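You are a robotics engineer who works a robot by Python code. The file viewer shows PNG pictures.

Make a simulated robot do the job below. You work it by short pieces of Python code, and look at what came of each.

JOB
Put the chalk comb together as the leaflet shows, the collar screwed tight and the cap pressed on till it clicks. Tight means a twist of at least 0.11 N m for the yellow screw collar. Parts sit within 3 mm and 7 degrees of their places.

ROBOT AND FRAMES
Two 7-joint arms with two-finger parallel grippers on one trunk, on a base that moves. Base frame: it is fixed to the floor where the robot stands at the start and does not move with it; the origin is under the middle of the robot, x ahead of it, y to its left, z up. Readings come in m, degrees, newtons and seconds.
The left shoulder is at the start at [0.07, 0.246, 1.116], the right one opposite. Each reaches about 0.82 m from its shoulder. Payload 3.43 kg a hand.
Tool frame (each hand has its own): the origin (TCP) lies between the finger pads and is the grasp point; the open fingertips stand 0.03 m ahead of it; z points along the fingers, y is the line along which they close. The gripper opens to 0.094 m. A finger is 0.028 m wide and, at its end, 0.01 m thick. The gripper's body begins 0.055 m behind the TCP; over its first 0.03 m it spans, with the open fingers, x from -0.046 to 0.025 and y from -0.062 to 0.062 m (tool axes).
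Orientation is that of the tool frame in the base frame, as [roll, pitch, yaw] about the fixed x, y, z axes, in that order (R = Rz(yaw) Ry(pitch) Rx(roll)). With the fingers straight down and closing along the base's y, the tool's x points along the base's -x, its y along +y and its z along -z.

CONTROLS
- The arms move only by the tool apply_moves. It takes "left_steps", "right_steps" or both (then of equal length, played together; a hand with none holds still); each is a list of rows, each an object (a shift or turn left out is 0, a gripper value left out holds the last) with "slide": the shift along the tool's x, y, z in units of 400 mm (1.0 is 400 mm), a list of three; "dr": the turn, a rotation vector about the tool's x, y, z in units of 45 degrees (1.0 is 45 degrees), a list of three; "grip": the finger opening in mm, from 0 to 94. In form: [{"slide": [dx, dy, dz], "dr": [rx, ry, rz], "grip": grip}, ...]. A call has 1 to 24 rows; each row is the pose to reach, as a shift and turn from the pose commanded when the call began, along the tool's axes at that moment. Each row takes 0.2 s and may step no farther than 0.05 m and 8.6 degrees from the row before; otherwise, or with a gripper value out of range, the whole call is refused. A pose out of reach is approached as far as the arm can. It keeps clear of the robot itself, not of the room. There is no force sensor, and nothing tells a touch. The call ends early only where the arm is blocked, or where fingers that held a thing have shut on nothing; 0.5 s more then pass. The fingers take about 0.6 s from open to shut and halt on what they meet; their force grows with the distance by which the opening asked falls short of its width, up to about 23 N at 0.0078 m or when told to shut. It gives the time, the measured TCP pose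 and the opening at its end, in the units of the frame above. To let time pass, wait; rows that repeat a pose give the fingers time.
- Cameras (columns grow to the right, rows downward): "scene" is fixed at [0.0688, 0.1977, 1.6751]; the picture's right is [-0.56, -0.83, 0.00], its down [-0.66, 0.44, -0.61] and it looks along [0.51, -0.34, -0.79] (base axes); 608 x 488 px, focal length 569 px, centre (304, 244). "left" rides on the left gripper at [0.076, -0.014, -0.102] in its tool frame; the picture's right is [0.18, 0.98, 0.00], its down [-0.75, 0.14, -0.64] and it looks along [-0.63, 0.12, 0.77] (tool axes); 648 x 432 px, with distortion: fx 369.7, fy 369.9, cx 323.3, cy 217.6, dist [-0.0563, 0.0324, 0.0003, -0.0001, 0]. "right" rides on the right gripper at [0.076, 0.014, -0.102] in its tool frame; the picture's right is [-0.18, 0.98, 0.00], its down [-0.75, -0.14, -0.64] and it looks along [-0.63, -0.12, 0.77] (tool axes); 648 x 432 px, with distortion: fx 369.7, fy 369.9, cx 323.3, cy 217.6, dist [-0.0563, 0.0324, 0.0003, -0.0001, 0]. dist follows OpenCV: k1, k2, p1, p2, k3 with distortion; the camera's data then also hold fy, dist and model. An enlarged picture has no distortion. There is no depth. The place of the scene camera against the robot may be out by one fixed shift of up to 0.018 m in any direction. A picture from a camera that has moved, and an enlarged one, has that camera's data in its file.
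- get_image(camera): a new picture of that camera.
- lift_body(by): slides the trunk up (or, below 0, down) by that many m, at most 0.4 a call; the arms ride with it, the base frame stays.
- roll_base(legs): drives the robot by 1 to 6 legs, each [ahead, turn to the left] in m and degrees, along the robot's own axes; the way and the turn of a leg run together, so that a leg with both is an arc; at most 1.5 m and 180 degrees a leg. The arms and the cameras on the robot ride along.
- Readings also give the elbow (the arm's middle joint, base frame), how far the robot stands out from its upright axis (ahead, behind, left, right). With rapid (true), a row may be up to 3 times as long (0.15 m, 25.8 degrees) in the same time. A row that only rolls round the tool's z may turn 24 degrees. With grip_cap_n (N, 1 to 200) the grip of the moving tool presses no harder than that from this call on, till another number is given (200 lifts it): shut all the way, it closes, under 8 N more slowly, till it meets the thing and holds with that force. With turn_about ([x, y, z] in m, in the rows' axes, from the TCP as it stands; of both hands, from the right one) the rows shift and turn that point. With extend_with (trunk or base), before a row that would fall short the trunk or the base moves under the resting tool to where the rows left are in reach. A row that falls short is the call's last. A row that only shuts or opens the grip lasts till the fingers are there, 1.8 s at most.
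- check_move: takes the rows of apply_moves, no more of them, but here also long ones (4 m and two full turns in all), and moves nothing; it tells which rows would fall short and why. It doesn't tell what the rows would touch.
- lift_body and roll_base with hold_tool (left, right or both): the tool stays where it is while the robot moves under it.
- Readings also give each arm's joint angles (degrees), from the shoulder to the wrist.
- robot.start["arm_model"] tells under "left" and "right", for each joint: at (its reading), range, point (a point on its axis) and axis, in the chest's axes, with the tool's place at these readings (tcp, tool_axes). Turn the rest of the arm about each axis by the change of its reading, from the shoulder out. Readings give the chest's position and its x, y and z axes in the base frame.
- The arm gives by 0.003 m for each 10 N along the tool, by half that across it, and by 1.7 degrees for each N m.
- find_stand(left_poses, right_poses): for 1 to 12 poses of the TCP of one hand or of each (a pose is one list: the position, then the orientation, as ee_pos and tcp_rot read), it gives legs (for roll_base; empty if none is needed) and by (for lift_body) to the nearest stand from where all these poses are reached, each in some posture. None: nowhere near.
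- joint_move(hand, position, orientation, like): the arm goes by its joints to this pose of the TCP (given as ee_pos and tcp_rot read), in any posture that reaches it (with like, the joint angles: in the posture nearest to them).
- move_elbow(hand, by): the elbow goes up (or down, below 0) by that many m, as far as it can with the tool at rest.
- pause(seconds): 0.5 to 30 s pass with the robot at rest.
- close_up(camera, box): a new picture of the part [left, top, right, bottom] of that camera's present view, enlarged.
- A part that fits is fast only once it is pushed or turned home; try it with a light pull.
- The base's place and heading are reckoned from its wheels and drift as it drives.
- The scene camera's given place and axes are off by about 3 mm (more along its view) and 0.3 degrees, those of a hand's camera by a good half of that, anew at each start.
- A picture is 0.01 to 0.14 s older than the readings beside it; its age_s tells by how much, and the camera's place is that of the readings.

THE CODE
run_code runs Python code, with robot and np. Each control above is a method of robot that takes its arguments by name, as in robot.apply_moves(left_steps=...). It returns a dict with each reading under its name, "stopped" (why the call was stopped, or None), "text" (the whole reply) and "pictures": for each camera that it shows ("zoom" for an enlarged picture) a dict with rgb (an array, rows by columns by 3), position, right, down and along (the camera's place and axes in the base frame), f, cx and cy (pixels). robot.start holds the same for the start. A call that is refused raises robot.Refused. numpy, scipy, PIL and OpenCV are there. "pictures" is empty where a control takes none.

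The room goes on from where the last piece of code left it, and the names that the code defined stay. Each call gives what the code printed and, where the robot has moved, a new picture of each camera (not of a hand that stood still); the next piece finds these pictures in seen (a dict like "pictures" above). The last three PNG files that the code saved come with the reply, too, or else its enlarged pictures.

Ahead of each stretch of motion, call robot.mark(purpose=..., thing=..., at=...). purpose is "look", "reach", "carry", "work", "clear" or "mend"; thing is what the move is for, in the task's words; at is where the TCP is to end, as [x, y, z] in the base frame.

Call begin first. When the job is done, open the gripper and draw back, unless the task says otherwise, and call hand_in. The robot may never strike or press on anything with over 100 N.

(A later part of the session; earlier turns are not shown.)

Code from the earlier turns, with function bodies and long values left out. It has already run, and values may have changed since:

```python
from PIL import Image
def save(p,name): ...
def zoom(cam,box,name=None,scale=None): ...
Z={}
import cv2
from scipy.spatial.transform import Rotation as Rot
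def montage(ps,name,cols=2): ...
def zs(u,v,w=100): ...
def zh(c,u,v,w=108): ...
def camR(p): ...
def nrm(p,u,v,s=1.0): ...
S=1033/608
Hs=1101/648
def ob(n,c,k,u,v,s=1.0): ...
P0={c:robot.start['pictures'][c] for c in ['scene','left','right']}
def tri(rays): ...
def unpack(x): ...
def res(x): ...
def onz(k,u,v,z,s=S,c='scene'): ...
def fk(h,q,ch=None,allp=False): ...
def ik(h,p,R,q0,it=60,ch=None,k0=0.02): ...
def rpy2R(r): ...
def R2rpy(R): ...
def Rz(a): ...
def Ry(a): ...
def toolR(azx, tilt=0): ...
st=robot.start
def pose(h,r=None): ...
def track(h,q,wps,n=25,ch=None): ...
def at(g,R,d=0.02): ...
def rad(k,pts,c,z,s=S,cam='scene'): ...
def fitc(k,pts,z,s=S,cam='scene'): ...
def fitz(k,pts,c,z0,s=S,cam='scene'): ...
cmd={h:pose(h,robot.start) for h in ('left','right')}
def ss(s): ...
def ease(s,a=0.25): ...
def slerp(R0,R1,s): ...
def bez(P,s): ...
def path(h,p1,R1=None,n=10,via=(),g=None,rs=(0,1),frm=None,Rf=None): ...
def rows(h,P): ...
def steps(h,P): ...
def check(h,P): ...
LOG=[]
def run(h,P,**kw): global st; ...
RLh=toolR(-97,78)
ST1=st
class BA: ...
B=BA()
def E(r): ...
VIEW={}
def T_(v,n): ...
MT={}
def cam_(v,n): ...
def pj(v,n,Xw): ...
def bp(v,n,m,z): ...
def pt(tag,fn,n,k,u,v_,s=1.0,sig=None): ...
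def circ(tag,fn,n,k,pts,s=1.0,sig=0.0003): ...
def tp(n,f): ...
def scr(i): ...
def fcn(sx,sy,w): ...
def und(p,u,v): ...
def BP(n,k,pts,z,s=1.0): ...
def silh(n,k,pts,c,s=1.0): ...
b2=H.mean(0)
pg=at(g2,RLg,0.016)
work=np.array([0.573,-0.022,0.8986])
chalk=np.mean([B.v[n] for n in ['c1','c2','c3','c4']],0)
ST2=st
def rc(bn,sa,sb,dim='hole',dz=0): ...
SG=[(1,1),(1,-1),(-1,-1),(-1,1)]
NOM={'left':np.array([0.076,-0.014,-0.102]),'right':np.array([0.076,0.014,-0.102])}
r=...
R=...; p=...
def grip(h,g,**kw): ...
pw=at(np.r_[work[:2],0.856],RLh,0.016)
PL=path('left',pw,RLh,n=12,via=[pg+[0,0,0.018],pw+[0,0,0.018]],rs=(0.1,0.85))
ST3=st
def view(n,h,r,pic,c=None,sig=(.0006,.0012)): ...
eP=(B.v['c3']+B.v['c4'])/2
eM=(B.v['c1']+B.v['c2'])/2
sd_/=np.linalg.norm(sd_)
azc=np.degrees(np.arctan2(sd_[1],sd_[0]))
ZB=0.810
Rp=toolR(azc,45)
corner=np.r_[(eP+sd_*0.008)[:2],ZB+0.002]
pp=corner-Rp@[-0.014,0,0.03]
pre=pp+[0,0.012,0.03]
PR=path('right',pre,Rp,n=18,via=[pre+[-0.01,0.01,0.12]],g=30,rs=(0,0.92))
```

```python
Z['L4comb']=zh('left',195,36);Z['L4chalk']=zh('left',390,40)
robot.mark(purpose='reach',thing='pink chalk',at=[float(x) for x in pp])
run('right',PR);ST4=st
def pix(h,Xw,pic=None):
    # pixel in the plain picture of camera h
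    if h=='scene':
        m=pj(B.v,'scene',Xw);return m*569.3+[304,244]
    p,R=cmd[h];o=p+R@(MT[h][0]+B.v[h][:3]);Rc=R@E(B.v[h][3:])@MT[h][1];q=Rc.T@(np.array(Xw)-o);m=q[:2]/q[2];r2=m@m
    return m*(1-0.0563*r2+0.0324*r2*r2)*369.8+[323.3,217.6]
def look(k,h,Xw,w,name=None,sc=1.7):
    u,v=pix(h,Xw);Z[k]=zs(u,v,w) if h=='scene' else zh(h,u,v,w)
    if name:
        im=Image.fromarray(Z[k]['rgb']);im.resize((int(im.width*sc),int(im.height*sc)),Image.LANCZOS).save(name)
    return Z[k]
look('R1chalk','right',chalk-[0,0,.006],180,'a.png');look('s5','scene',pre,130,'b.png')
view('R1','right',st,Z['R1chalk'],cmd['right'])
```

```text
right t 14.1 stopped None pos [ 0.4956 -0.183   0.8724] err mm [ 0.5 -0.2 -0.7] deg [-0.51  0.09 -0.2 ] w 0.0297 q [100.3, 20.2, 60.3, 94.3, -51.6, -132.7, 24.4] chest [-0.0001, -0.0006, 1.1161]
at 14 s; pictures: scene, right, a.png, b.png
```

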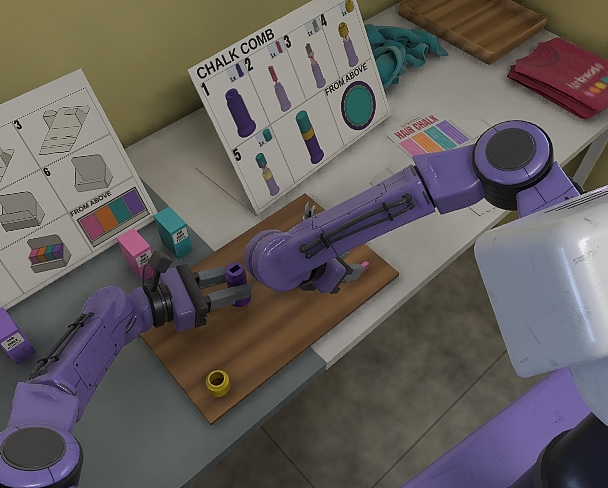

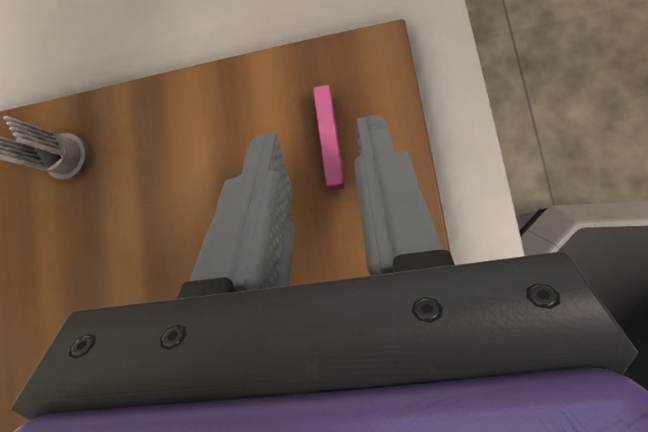

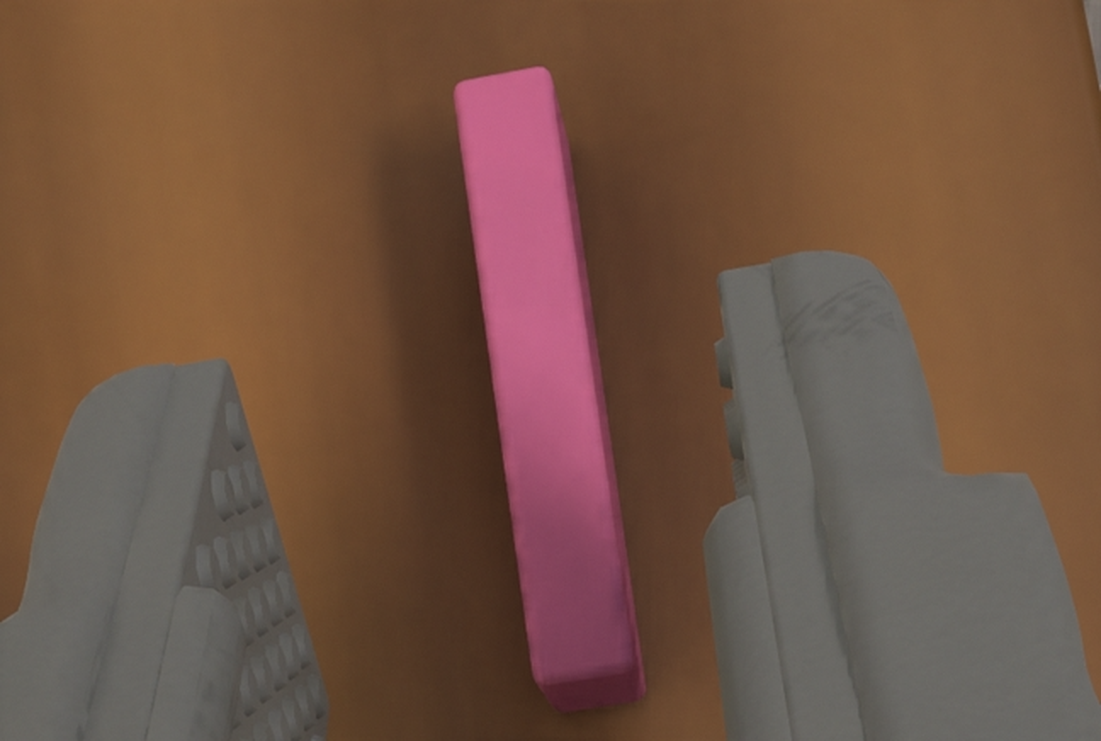

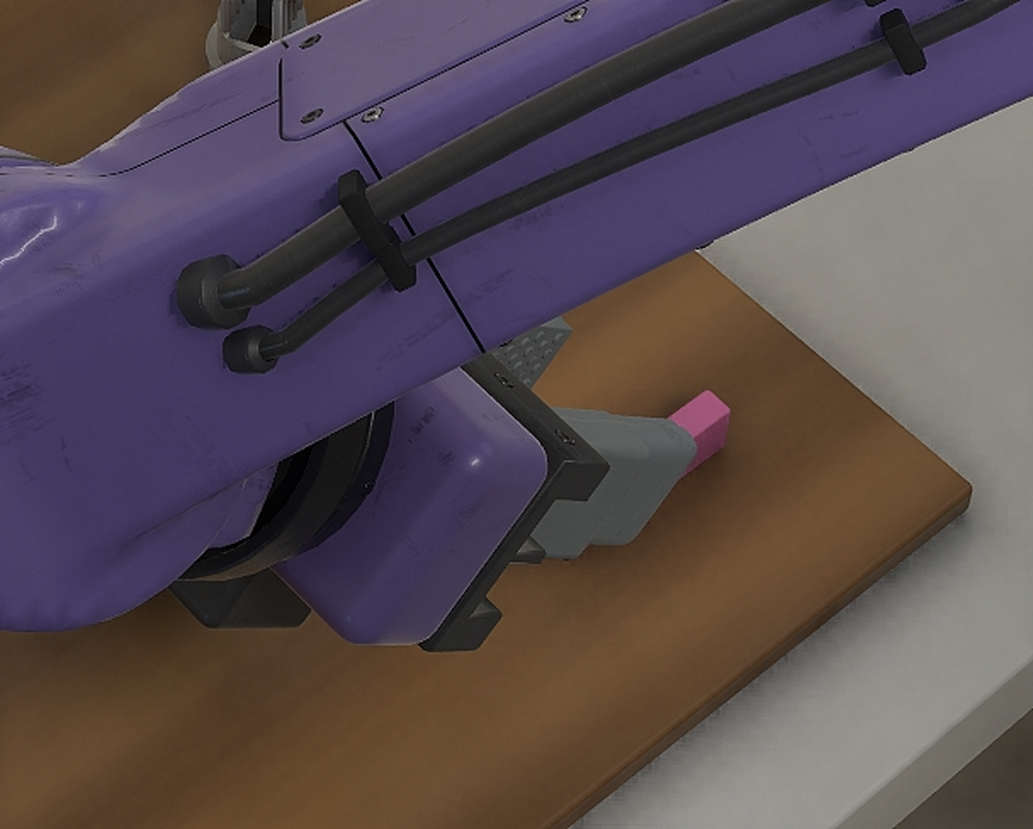

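```python
Z['R1comb']=zh('right',54,148);Z['R1b']=zh('right',404,36);Z['L5']=zh('left',420,72,216)
montage([Z['R1comb'],Z['R1b'],Z['L5'],Z['L4comb']],'a.png')
for n,a in [('c1',(454,82)),('c2',(549,65)),('c3',(637,670)),('c4',(535,686))]: pt(n,n,'R1','R1chalk',*a,Hs,0.0015)
pt('fc',tp('R1',fcn(1,-1,.0297)),'R1','R1chalk',227,358,Hs,.002);pt('fc',tp('R1',fcn(1,1,.0297)),'R1','R1chalk',718,271,Hs,.002)
pt('scrR1',tp('R1',scr(0)),'scene','s5',566,434,S,.0004);pt('scrR1',tp('R1',scr(1)),'scene','s5',504,378,S,.0004)
B.solve()
for n in ['scene','left','right','offleft','offright','b3','bFR','c1','c2','c3','c4','t1']: print(n,B.v[n],B.sd[n][:3])
def dev(n):
    h=VIEW[n][0];p,R=T_(B.v,n);return (p-cmd[h][0])*1e3,Rot.from_matrix(R@cmd[h][1].T).as_rotvec(degrees=True)
print(dev('R1'))
p,R=T_(B.v,'R1');print([R.T@(B.v[n]-p) for n in ['c1','c2','c3','c4']])
```

```text
a.png 648 436
cost 27.6 n 337 worst [(1.9, 'cmd:R1'), (1.4, 'cmd:L1'), (1.3, 'cap:R0'), (1.2, 'cmd:L3'), (1.2, 'cap:scene'), (1.0, 'scrL0:scene')]
scene [ 0.0036 -0.0156 -0.0159 -0.0009  0.0048 -0.0022] [0.0009 0.0009 0.0011]
left [ 0.0011 -0.0004 -0.0001  0.0004 -0.002  -0.0006] [0.0003 0.0001 0.0004]
right [-0.0007  0.0002  0.0027 -0.0009 -0.0021 -0.0015] [0.0003 0.0001 0.0004]
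offleft [ 0.0008 -0.0004  0.0001 -0.0003  0.      0.0001] [0.0004 0.0004 0.0004]
offright [ 0.0003 -0.0005  0.0003 -0.0004  0.0017  0.0004] [0.0005 0.0005 0.0005]
b3 [ 0.5736 -0.0222  0.8964 -1.4742] [0.0003 0.0004 0.0004]
bFR [ 0.7143 -0.255   0.8093] [0.0008 0.001  0.0008]
c1 [ 0.5047 -0.2467  0.8248] [0.0004 0.0005 0.0006]
c2 [ 0.4971 -0.2475  0.8247] [0.0004 0.0005 0.0006]
c3 [ 0.4917 -0.1984  0.8246] [0.0003 0.0005 0.0005]
c4 [ 0.4995 -0.1975  0.8243] [0.0003 0.0005 0.0005]
t1 [ 0.662  -0.2268  0.8499] [0.0005 0.0006 0.0006]
(array([ 0.4272, -0.9887,  0.3592]), array([-0.4373,  0.0629, -0.2063]))
[array([ 0.01  , -0.0027,  0.0795]), array([0.0099, 0.005 , 0.0795]), array([-0.0249,  0.0052,  0.0445]), array([-0.0251, -0.0026,  0.0445])]
at 14 s; pictures: a.png
```

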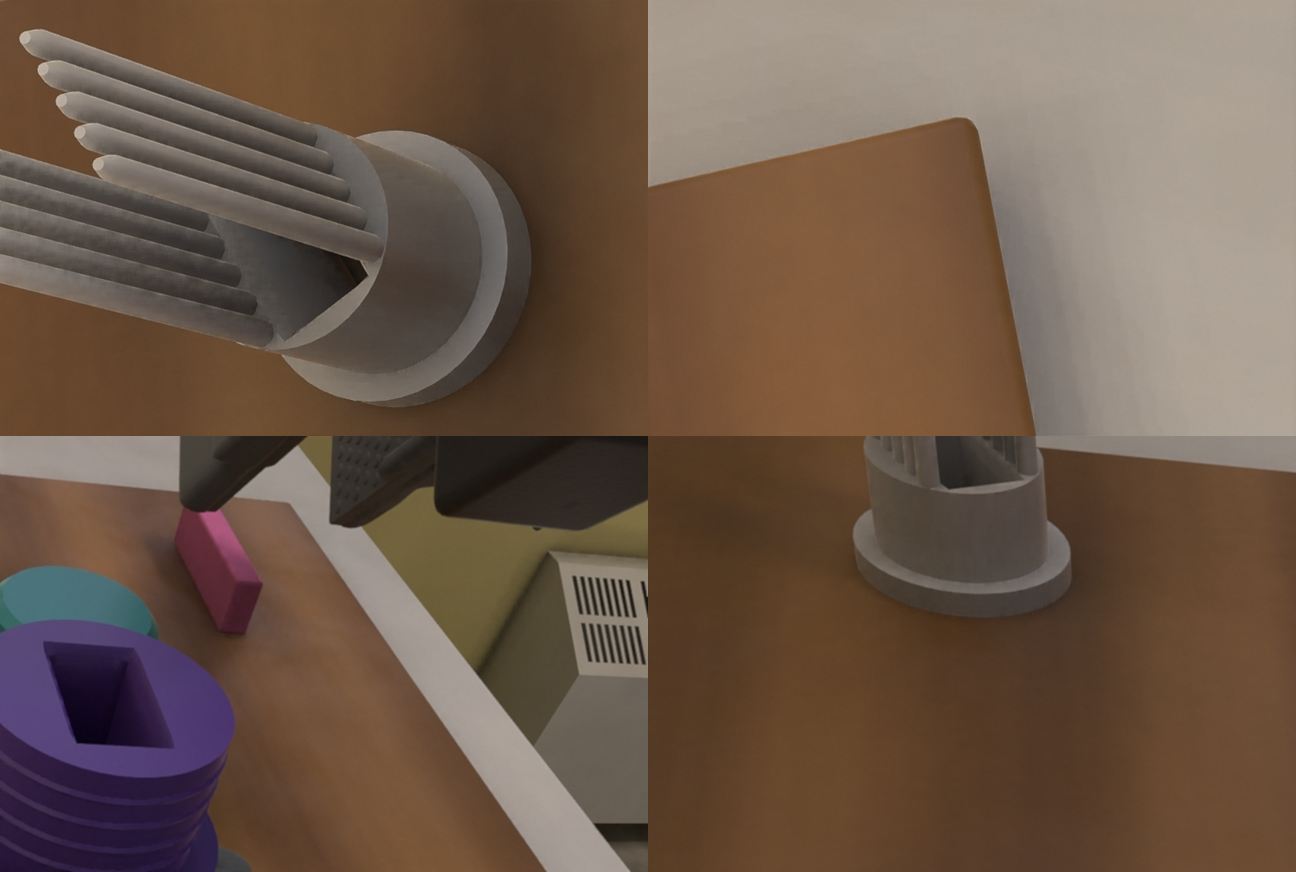

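```python
pt('t3','t3','R1','R1comb',25,39,1,.001);pt('t4','t4','R1','R1comb',98,165,1,.001);pt('bNR','bNR','R1','R1b',974-648,116,1,.003)
pp2=pp+[-0.0001,0.001,-0.0008]
run('right',path('right',pp2,n=5))
grip('right',0,grip_cap_n=18);ST5=st
look('R2chalk','right',chalk-[0,0,.004],210,'a.png');look('L6','left',chalk,108,'b.png')
```

```text
right t 15.4 stopped None pos [ 0.495  -0.1959  0.8429] err mm [-0.  -2.1  0.6] deg [-0.31  0.04 -0.13] w 0.0297 q [96.0, 21.7, 60.5, 93.6, -57.1, -130.9, 23.4] chest [0.0004, 0.0005, 1.1144]
right t 16.3 stopped None pos [ 0.4948 -0.1959  0.8428] err mm [-0.2 -2.1  0.5] deg [-0.3  -0.03 -0.16] w 0.0074 q [96.0, 21.7, 60.5, 93.6, -57.1, -130.8, 23.4] chest [0.0004, 0.0006, 1.1144]
at 16 s; pictures: scene, right, a.png, b.png
```

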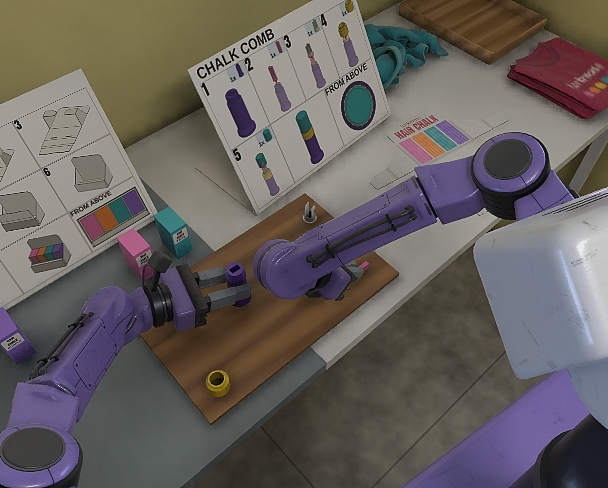

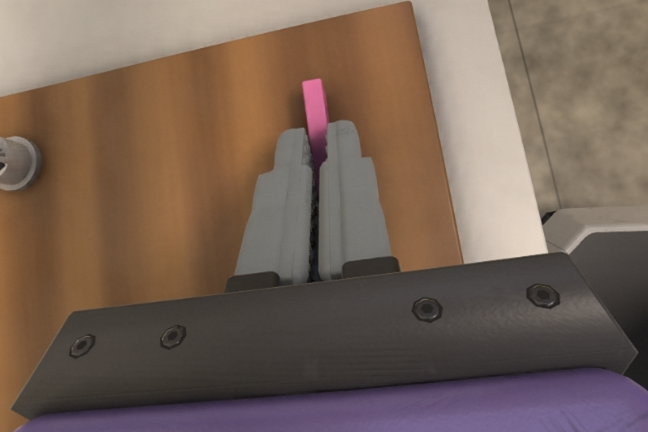

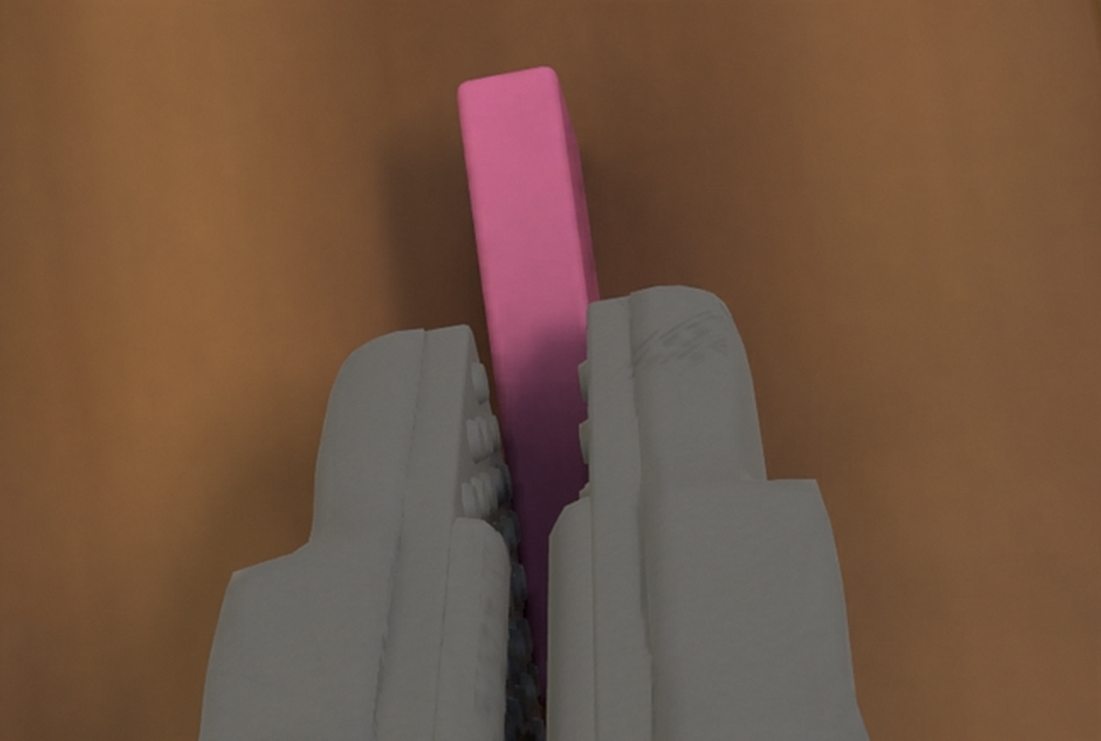

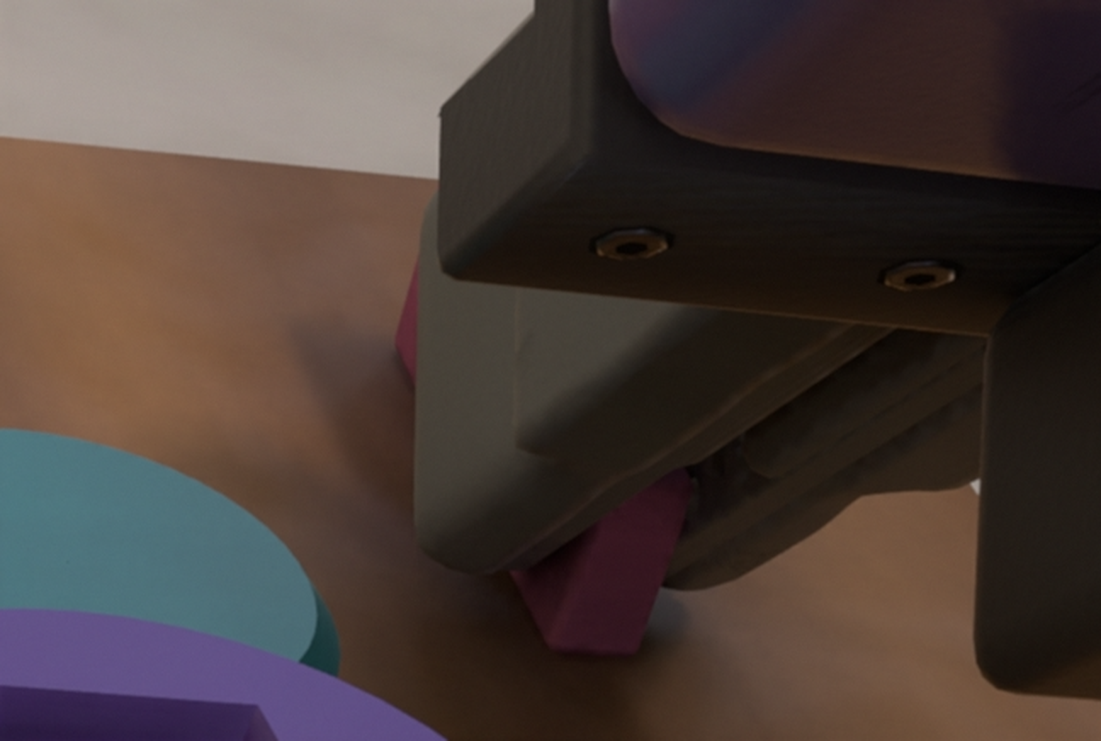

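```python
view('R2','right',ST5,Z['R2chalk'],cmd['right'])
for n,a in [('c1',(457,83)),('c2',(555,65))]: pt(n,n,'R2','R2chalk',*a,Hs,0.002)
def scrb(i): return lambda v:scr(i)(v)*[-1,1,1]
pt('scrR2',tp('R2',scrb(3)),'L3','L6',632,244,Hs,.002);pt('scrR2',tp('R2',scrb(2)),'L3','L6',919,276,Hs,.002)
B.solve();print(dev('R2'))
p,R=T_(B.v,'R2');eM=(B.v['c1']+B.v['c2'])/2
tipT=R.T@(eM-[0,0,0.0075]-p);axT=R.T@sd_;upT=R.T@[0,0,1];print(tipT,axT,upT)
b3=B.v['b3'];tl=np.degrees(np.arctan2(axT[0],axT[2]))
Ri=toolR(np.degrees(b3[3]),-tl);print(Ri@axT)
tipT[1]=0
ph=b3[:3]+[0,0,0.007]-Ri@tipT-B.v['offright'][:3]
robot.mark(purpose='carry',thing='pink chalk',at=[float(x) for x in ph-[0,0,0.025]])
PR=path('right',ph,Ri,n=20,via=[pp2+[-0.005,0,0.13],ph+[0,0,0.06]],rs=(0.1,0.9));check('right',PR)
for p,R,g in PR[::2]: print(p+R@tipT,p+R@NOM['right'])
```

```text
cost 30.4 n 363 worst [(1.6, 'cmd:R1'), (1.4, 'cmd:L1'), (1.3, 'cap:scene'), (1.3, 'cap:R0'), (1.2, 'cmd:L3'), (1.0, 'scrL0:scene')]
(array([ 0.2963, -1.422 ,  0.7378]), array([-0.3081,  0.0068, -0.1747]))
[ 0.0185 -0.0001  0.0556] [ 0.7033 -0.0031  0.7109] [ 0.7109  0.0007 -0.7033]
[ 0.003   0.0003 -1.    ]
max step (np.float64(0.0216416328159425), np.float64(6.595313005466035))
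every row is in reach
[ 0.5006 -0.2458  0.8187] [ 0.479  -0.177   0.9708]
[ 0.5006 -0.2437  0.8373] [ 0.4795 -0.1785  0.991 ]
[ 0.5042 -0.2285  0.8636] [ 0.4861 -0.1922  1.0269]
[ 0.5141 -0.1982  0.8894] [ 0.5    -0.2     1.0571]
[ 0.528  -0.1598  0.9079] [ 0.5176 -0.1996  1.0711]
[ 0.5432 -0.1179  0.9192] [ 0.5365 -0.1938  1.0693]
[ 0.5574 -0.0775  0.9233] [ 0.5538 -0.1855  1.0524]
[ 0.5681 -0.0435  0.92  ] [ 0.5671 -0.178   1.0212]
[ 0.5725 -0.0241  0.9118] [ 0.5731 -0.1747  0.987 ]
[ 0.5733 -0.0213  0.9039] [ 0.574  -0.1737  0.9754]
at 16 s; pictures: scene
```

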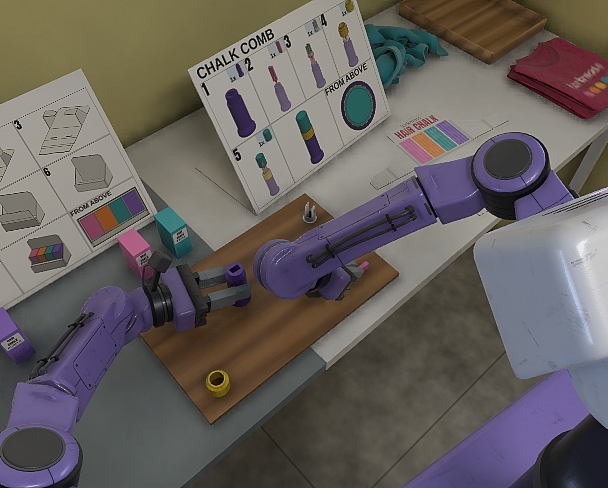

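```python
run('right',PR);ST6=st
c=b3[:3]+[0,0,0.006]
look('R3','right',c,144,'a.png');look('L7','left',c,180,'b.png');look('s7','scene',c+[0,0,0.015],70,'c.png')
view('R3','right',st,Z['R3'],cmd['right'])
```

```text
right t 20.6 stopped None pos [ 0.5761 -0.0485  0.956 ] err mm [ 0.3 -1.4  0.8] deg [-0.08 -0.15 -0.07] w 0.0074 q [73.9, 32.9, 109.8, 77.9, -44.2, -85.0, -33.2] chest [-0.0013, -0.0002, 1.1169]
at 21 s; pictures: scene, right, a.png, b.png, c.png
```

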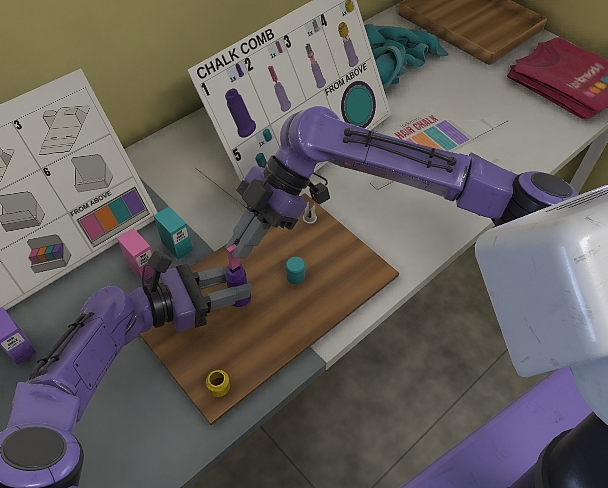

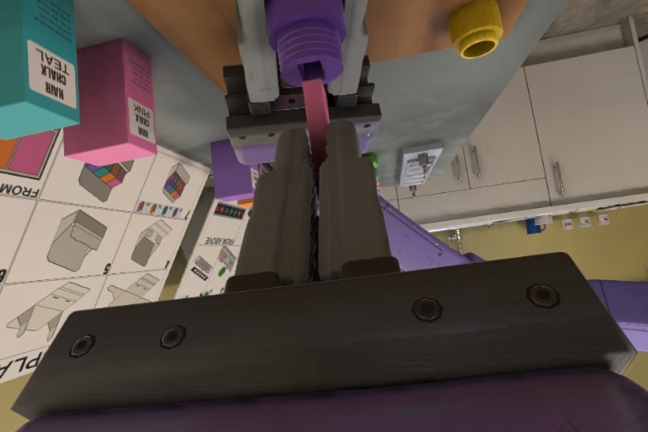

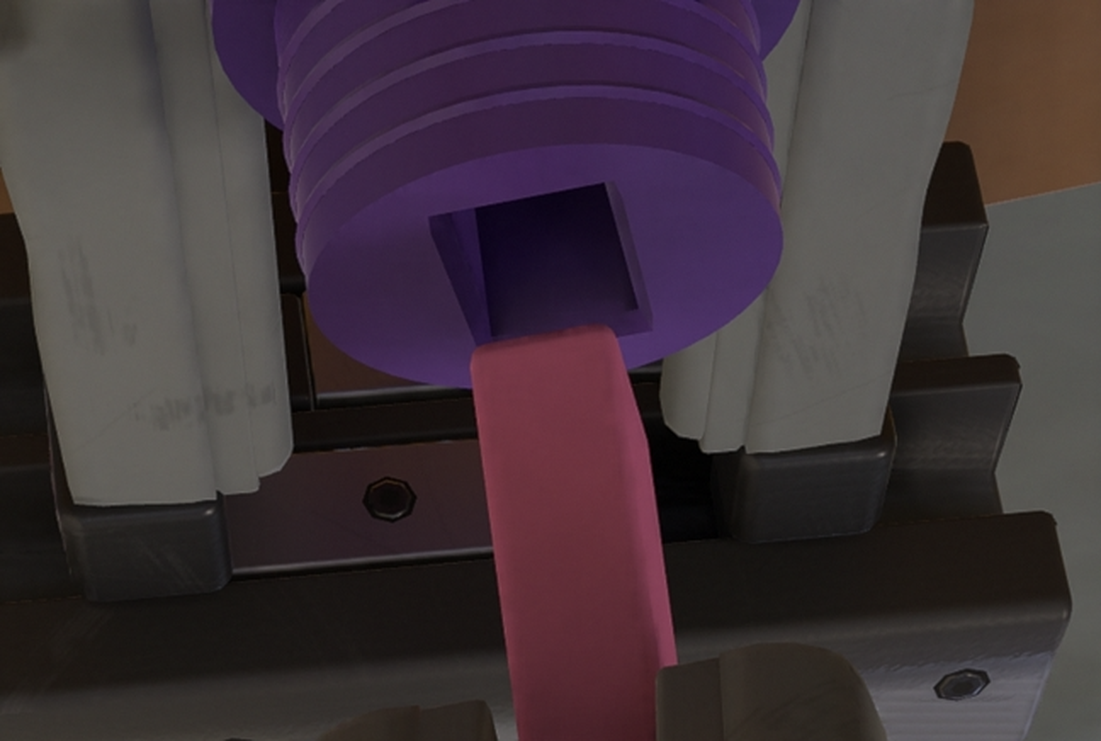

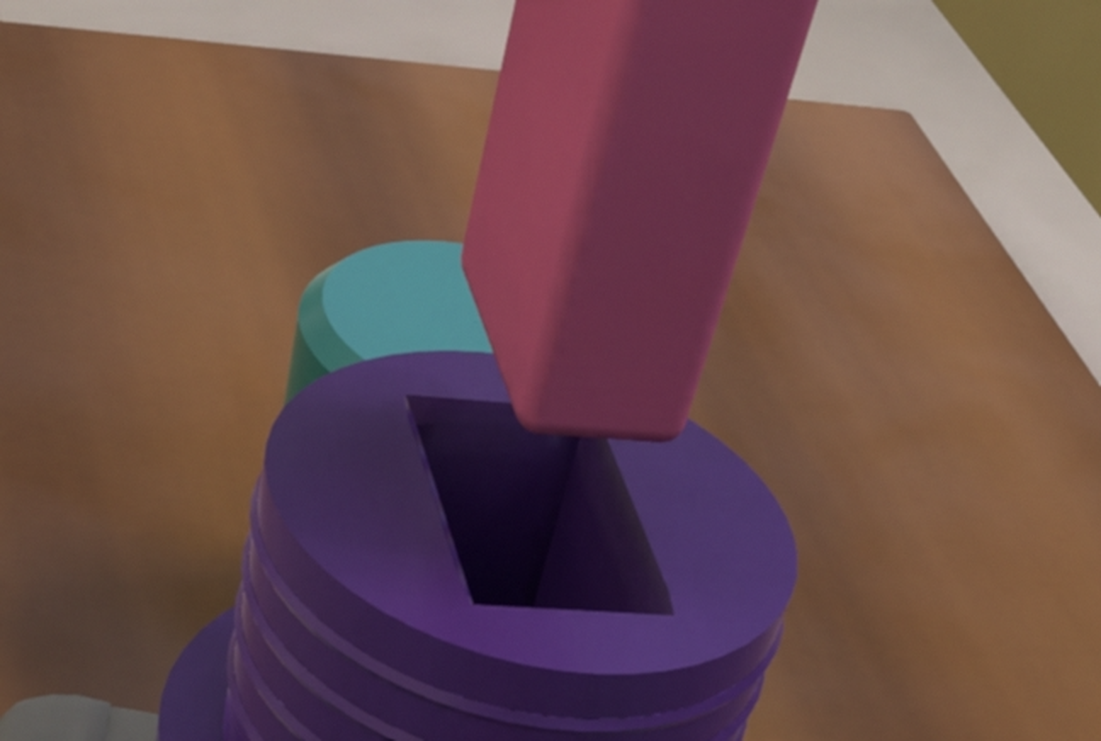

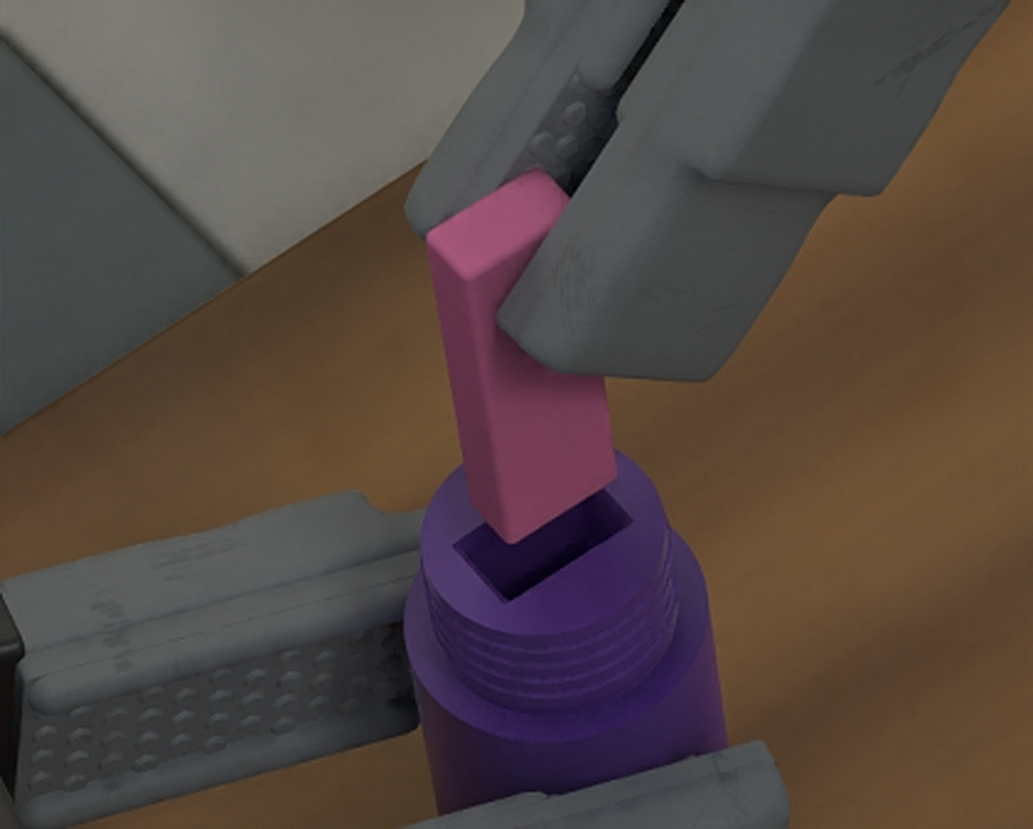

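```python
view('L7','left',ST6,Z['L7'],cmd['left'])
for n,k,s,L in [('R3','R3',Hs,[((1,1),(429,215)),((1,-1),(613,181)),((-1,-1),(653,330))]),('L7','L7',Hs,[((1,1),(406,395)),((-1,1),(473,603)),((-1,-1),(674,614))]),('scene','s7',S,[((-1,1),(452,546)),((-1,-1),(506,603)),((1,-1),(635,521))])]:
    for sg,a in L: pt('b3',rc('b3',*sg),n,k,*a,s)
pt('bNR','bNR','L7','L7',910,111,Hs,.002)
pt('scrL7',tp('L7',scr(0)),'R3','R3',962,685,Hs,.001)
B.add('ck',[*(b3[:3]+[0,0,.007]),b3[3],0,0]);B.add('ckd',[0.0075,0.004,0.0495],[.001,.001,.0005])
def bx(n,dn,sa,sb,t):
    def g(v):
        x=v[n];d=v[dn];return x[:3]+E([x[4],x[5],0])@E([0,0,x[3]])@[sa*d[0],sb*d[1],t*d[2]]
    return g
def ln(tag,f0,f1,n,k,pts,s,sig=0.0007):
    m=np.array([nrm(Z[k],a,b,s) for a,b in pts])
    def f(v):
        a,b=pj(v,n,f0(v)),pj(v,n,f1(v));d=(b-a)/np.linalg.norm(b-a);return ((m-a)@[d[1],-d[0]])/sig
    B.f.append((tag+':'+n,f))
for n,k,s,L in [('R3','R3',Hs,[((1,1,0),(470,345)),((1,-1,0),(613,322)),((-1,-1,0),(648,440))]),('L7','L7',Hs,[((1,1,0),(461,266)),((-1,1,0),(521,432)),((-1,-1,0),(684,443))]),('scene','s7',S,[((-1,-1,0),(511,546)),((1,-1,0),(618,478)),((-1,1,0),(468,500)),((-1,1,1),(425,235)),((-1,-1,1),(468,281)),((1,1,1),(535,166))])]:
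    for sg,a in L: pt('ck',bx('ck','ckd',*sg),n,k,*a,s,None if n=='scene' else 0.0015)
ln('ck',bx('ck','ckd',1,1,0),bx('ck','ckd',1,1,1),'L7','L7',[(514,0)],Hs,.0015);ln('ck',bx('ck','ckd',-1,-1,0),bx('ck','ckd',-1,-1,1),'L7','L7',[(817,0)],Hs,.0015)
B.solve();print(dev('R3'),dev('L7'))
print(B.v['ck'],B.v['b3'],B.v['ckd'],B.v['hole']);print((B.v['ck'][:3]-B.v['b3'][:3])*1e3,np.degrees([B.v['ck'][3]-B.v['b3'][3],*B.v['ck'][4:]]))
```

```text
cost 38.5 n 438 worst [(1.6, 'cmd:R1'), (1.5, 'cmd:L1'), (1.3, 'cap:R0'), (1.3, 'b3:scene'), (1.2, 'cap:scene'), (1.1, 'b3:scene')]
(array([ 0.2175, -0.8459,  0.6224]), array([-0.1578, -0.1516,  0.0323])) (array([ 0.7134, -0.4982,  0.0624]), array([-0.1492, -0.0564,  0.1308]))
[ 0.5737 -0.0229  0.9034 -1.4763  0.0041  0.0035] [ 0.5736 -0.0221  0.8961 -1.4746] [0.0072 0.0039 0.0485] [0.0087 0.005 ]
[ 0.0605 -0.7746  7.3582] [-0.0969  0.2331  0.201 ]
at 21 s; pictures: none, as the robot has not moved
```

```python
def topx(n,k,Xw,s=1.0):
    p=Z[k];return (pj(B.v,n,Xw)*p['f']+[p['cx'],p['cy']]+.5)*s-.5
ims=[]
for k,A,n in [('body',B.v['hA']+[-0.0011,0.0,0],'scene'),('body2',rc('b2',.9,.83)(B.v),'scene')]:
    a=Z[k]['rgb'].astype(float);a=(np.clip(a/110,0,1)**0.5*255).astype(np.uint8);a=cv2.resize(a,None,None,5,5,cv2.INTER_CUBIC)
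    for d in (0,10,15,20,25):
        u,v=topx(n,k,A-[0,0,d/1e3],5);cv2.circle(a,(int(u),int(v)),2,(255,255,0),-1)
    u,v=topx(n,k,A,5).astype(int);ims.append({'rgb':a[v-50:v+450,u-270:u+280]})
montage(ims,'a.png')
```

```text
a.png 550 500
at 21 s; pictures: a.png
```

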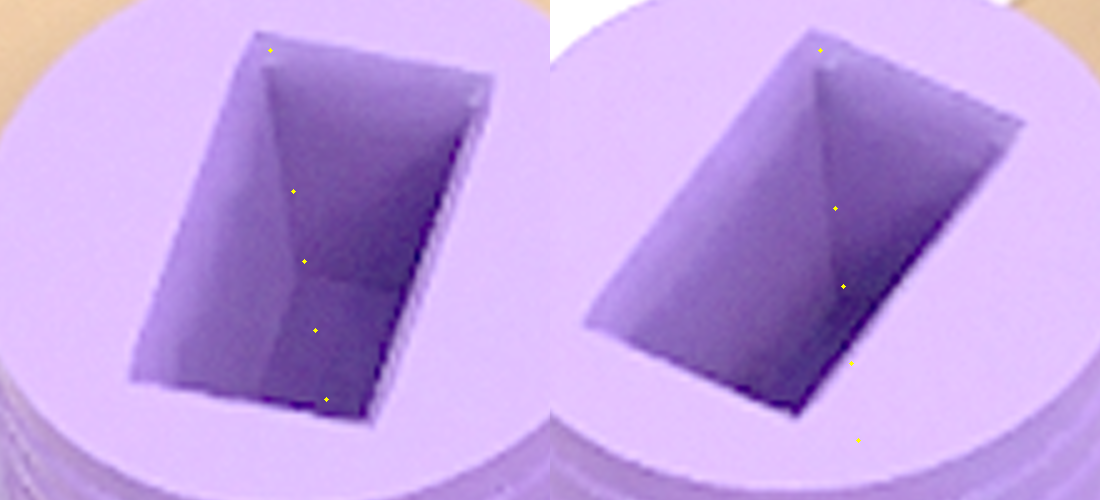

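```python
p1=ph+[-0.00005,0.00075,-0.0258]
robot.mark(purpose='work',thing='pink chalk pressed into the body',at=[float(x) for x in p1])
P=[(ph+[-0.00005,0.00075,-d/1e3],Ri,None) for d in (2,4.5,7,9,11.5,14.5,17.5,20.5,23,24.7,25.8)]
run('right',P);ST7=st
c=b3[:3]+[0,0,0.006]
look('R4','right',c,144,'a.png');look('L8','left',c,180,'b.png');look('s8','scene',c+[0,0,0.015],70,'c.png')
view('R4','right',st,Z['R4']);print(dev('R4'))
```

```text
right t 23.0 stopped None pos [ 0.5752 -0.0465  0.9332] err mm [-0.5 -0.1  3.8] deg [ 0.02 -0.14  0.13] w 0.0074 q [72.1, 32.8, 108.8, 77.4, -45.5, -82.5, -35.9] chest [-0.0016, -0.0003, 1.117]
(array([-0.7104, -0.3969,  3.6095]), array([-0.0173, -0.1651,  0.0944]))
at 23 s; pictures: scene, right, a.png, b.png, c.png
```

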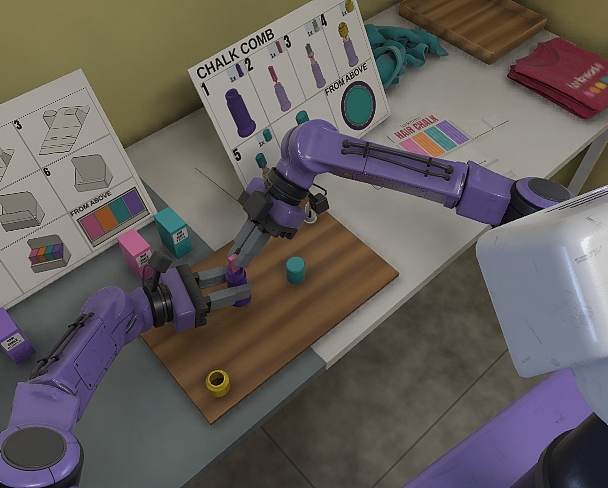

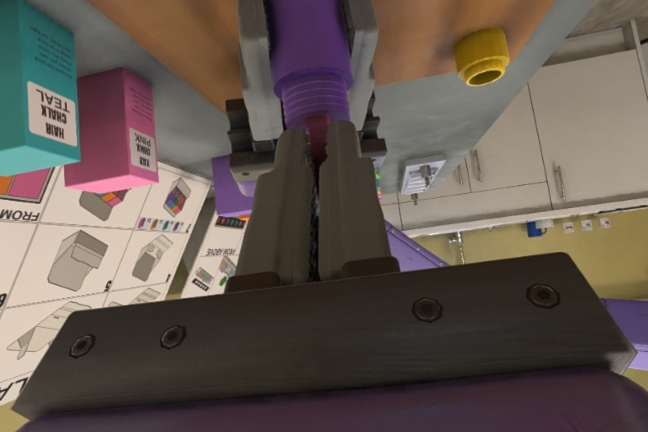

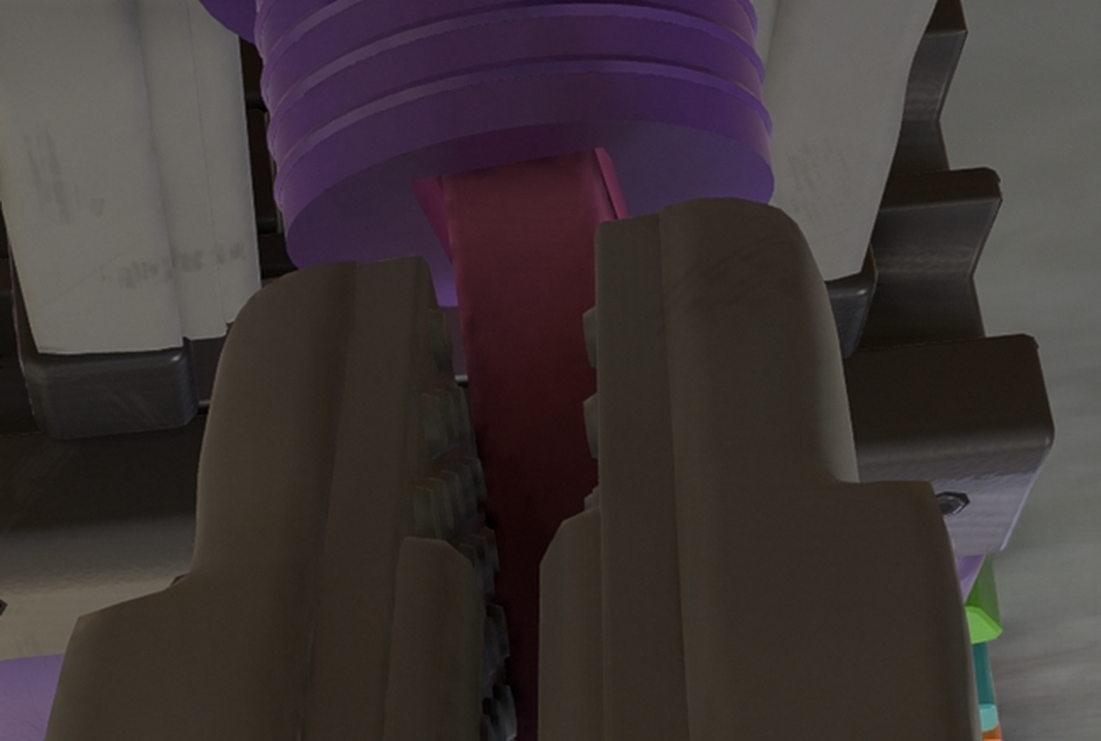

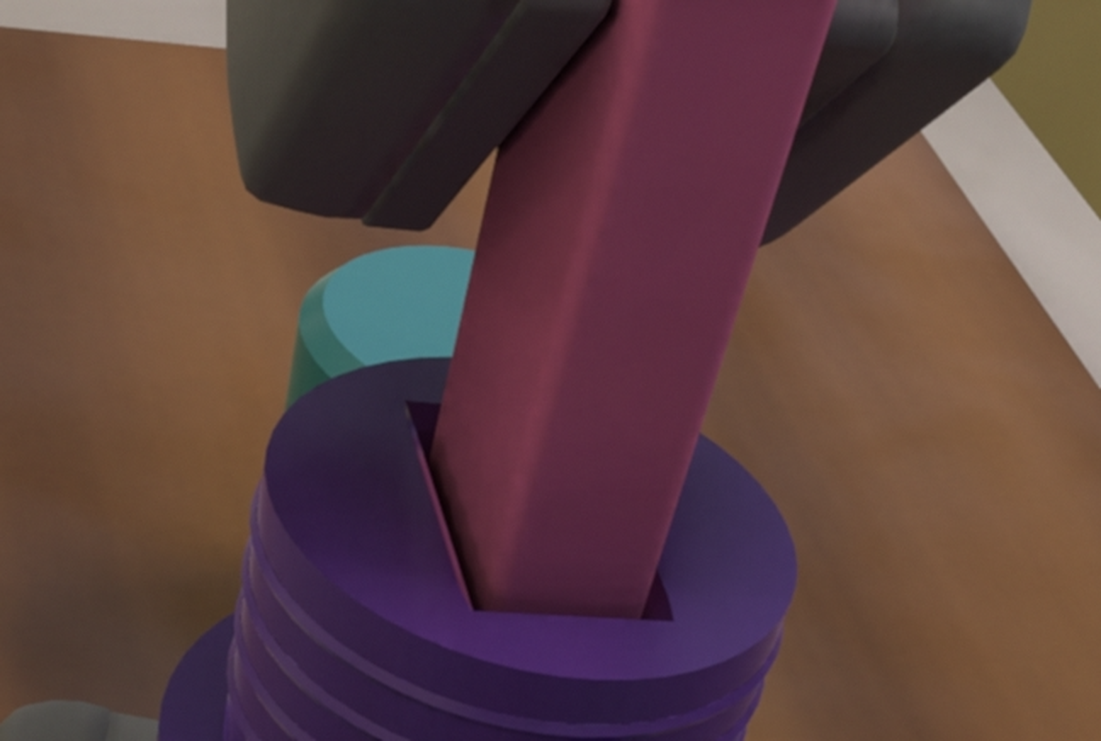

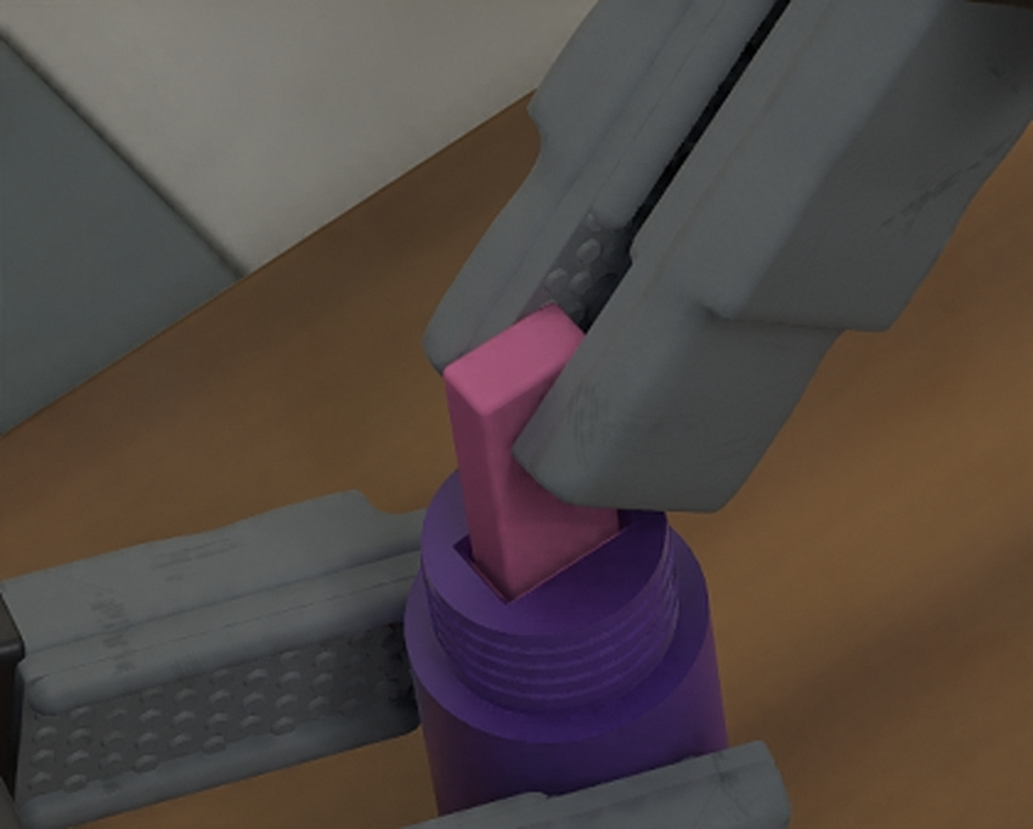

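```python
B.add('ck2',[*(b3[:3]-[0,0,.016]),b3[3],0,0],[.0003,.0003,.01,.02,.005,.005])
for sg,a in [((-1,1,1),(443,371)),((-1,-1,1),(486,416)),((1,1,1),(551,302))]: pt('ck2',bx('ck2','ckd',*sg),'scene','s8',*a,S)
B.solve(['ck2'],['ck2']);print((B.v['ck2'][:3]-B.v['b3'][:3])*1e3,B.sd['ck2'])
for sg,a in [((1,1),(413,180)),((1,-1),(605,146))]: pt('R4',rc('b3',*sg),'R4','R4',*a,Hs)
B.solve(['R4'],['R4']);print(dev('R4'),(T_(B.v,'R4')[0]-T_(B.v,'R3')[0])*1e3)
cc=np.mean([B.v[t] for t in ['t1','t2','t3','t4']],0);d=B.v['t1']-B.v['t2']+B.v['t3']-B.v['t4'];azk=np.degrees(np.arctan2(d[1],d[0]));print(cc,azk,np.degrees(B.v['b3'][3]))
d=B.v['t1']+B.v['t2']-B.v['t3']-B.v['t4'];print(np.degrees(np.arctan2(d[1],d[0]))-90,np.linalg.norm(d)/2)
```

```text
cost 0.2 n 12 worst [(0.4, 'ck2:scene'), (0.2, 'ck2:scene'), (0.1, 'ck2:scene')]
[ -0.0542  -0.207  -16.214 ] [0.0003 0.0002 0.0006 0.0152 0.0042 0.0049]
cost 1.1 n 10 worst [(0.3, 'R4:R4'), (0.3, 'R4:R4')]
(array([ 0.0511, -0.4946,  3.1614]), array([-0.0199, -0.169 ,  0.0916])) [ -0.2165   1.1013 -23.261 ]
[ 0.6528 -0.2251  0.8497] -56.13925748562766 -84.4869547424873
-56.11334737976371 0.013187945920607375
at 23 s; pictures: none, as the robot has not moved
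```

```python
Rk=toolR(azk);offR=np.array([0.0003,-0.0009,0.0005])
pk=np.r_[cc[:2],0.8093+0.005+0.03]-offR;prek=pk+[0,0,0.045]
pn=p1+[0,0,0.002]
PR=path('right',prek,Rk,n=17,via=[pn+[0.003,-0.04,0.055],prek+[0,0,0.09]],rs=(0.12,0.9),frm=(pn,Ri));check('right',PR)
for p,R,g in PR[::2]: print(p+R@[-0.014,0,0.03],p+R@[0.014,0,0.03])
robot.mark(purpose='clear',thing='pink chalk',at=[float(x) for x in pn])
run('right',[(pn,Ri,None),(pn,Ri,42)])
assert st['right_gripper_width']>0.035
robot.mark(purpose='reach',thing='grey comb',at=[float(x) for x in pk])
run('right',PR);ST8=st
look('R5','right',cc-[0,0,0.02],170,'a.png');look('s9','scene',b3[:3]+[0,0,0.021],70,'b.png');look('s9k','scene',cc+[0,0,0.04],130,'c.png')
view('R5','right',st,Z['R5'],cmd['right'])
```

```text
max step (np.float64(0.020835629722383255), np.float64(4.66026505073628))
every row is in reach
[ 0.5729 -0.0166  0.9214] [ 0.5748 -0.0364  0.9017]
[ 0.5746 -0.0275  0.9318] [ 0.5769 -0.0476  0.9124]
[ 0.5821 -0.0568  0.9433] [ 0.5866 -0.0787  0.9265]
[ 0.5959 -0.0959  0.9465] [ 0.603  -0.1194  0.9329]
[ 0.6124 -0.1368  0.9397] [ 0.622  -0.1611  0.9297]
[ 0.6283 -0.1738  0.9225] [ 0.6403 -0.1983  0.9162]
[ 0.6402 -0.2014  0.8947] [ 0.6545 -0.2253  0.8922]
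[ 0.6444 -0.212   0.8685] [ 0.66   -0.2352  0.8684]
[ 0.6447 -0.2126  0.8588] [ 0.6603 -0.2358  0.8588]
right t 23.7 stopped None pos [ 0.5744 -0.0471  0.9321] err mm [-1.3 -0.7  0.7] deg [-0.41  0.1   0.11] w 0.0423 q [72.2, 32.7, 108.5, 77.3, -45.4, -82.7, -35.6] chest [-0.0012, -0.0002, 1.1168]
right t 27.6 stopped None pos [ 0.6538 -0.2247  0.8901] err mm [ 1.3 -0.5  1.3] deg [-0.08 -0.06  0.04] w 0.0423 q [82.5, 26.2, 97.9, 53.2, -63.2, -108.9, -62.3] chest [-0.0013, -0.0002, 1.1173]
at 28 s; pictures: scene, right, a.png, b.png, c.png
```

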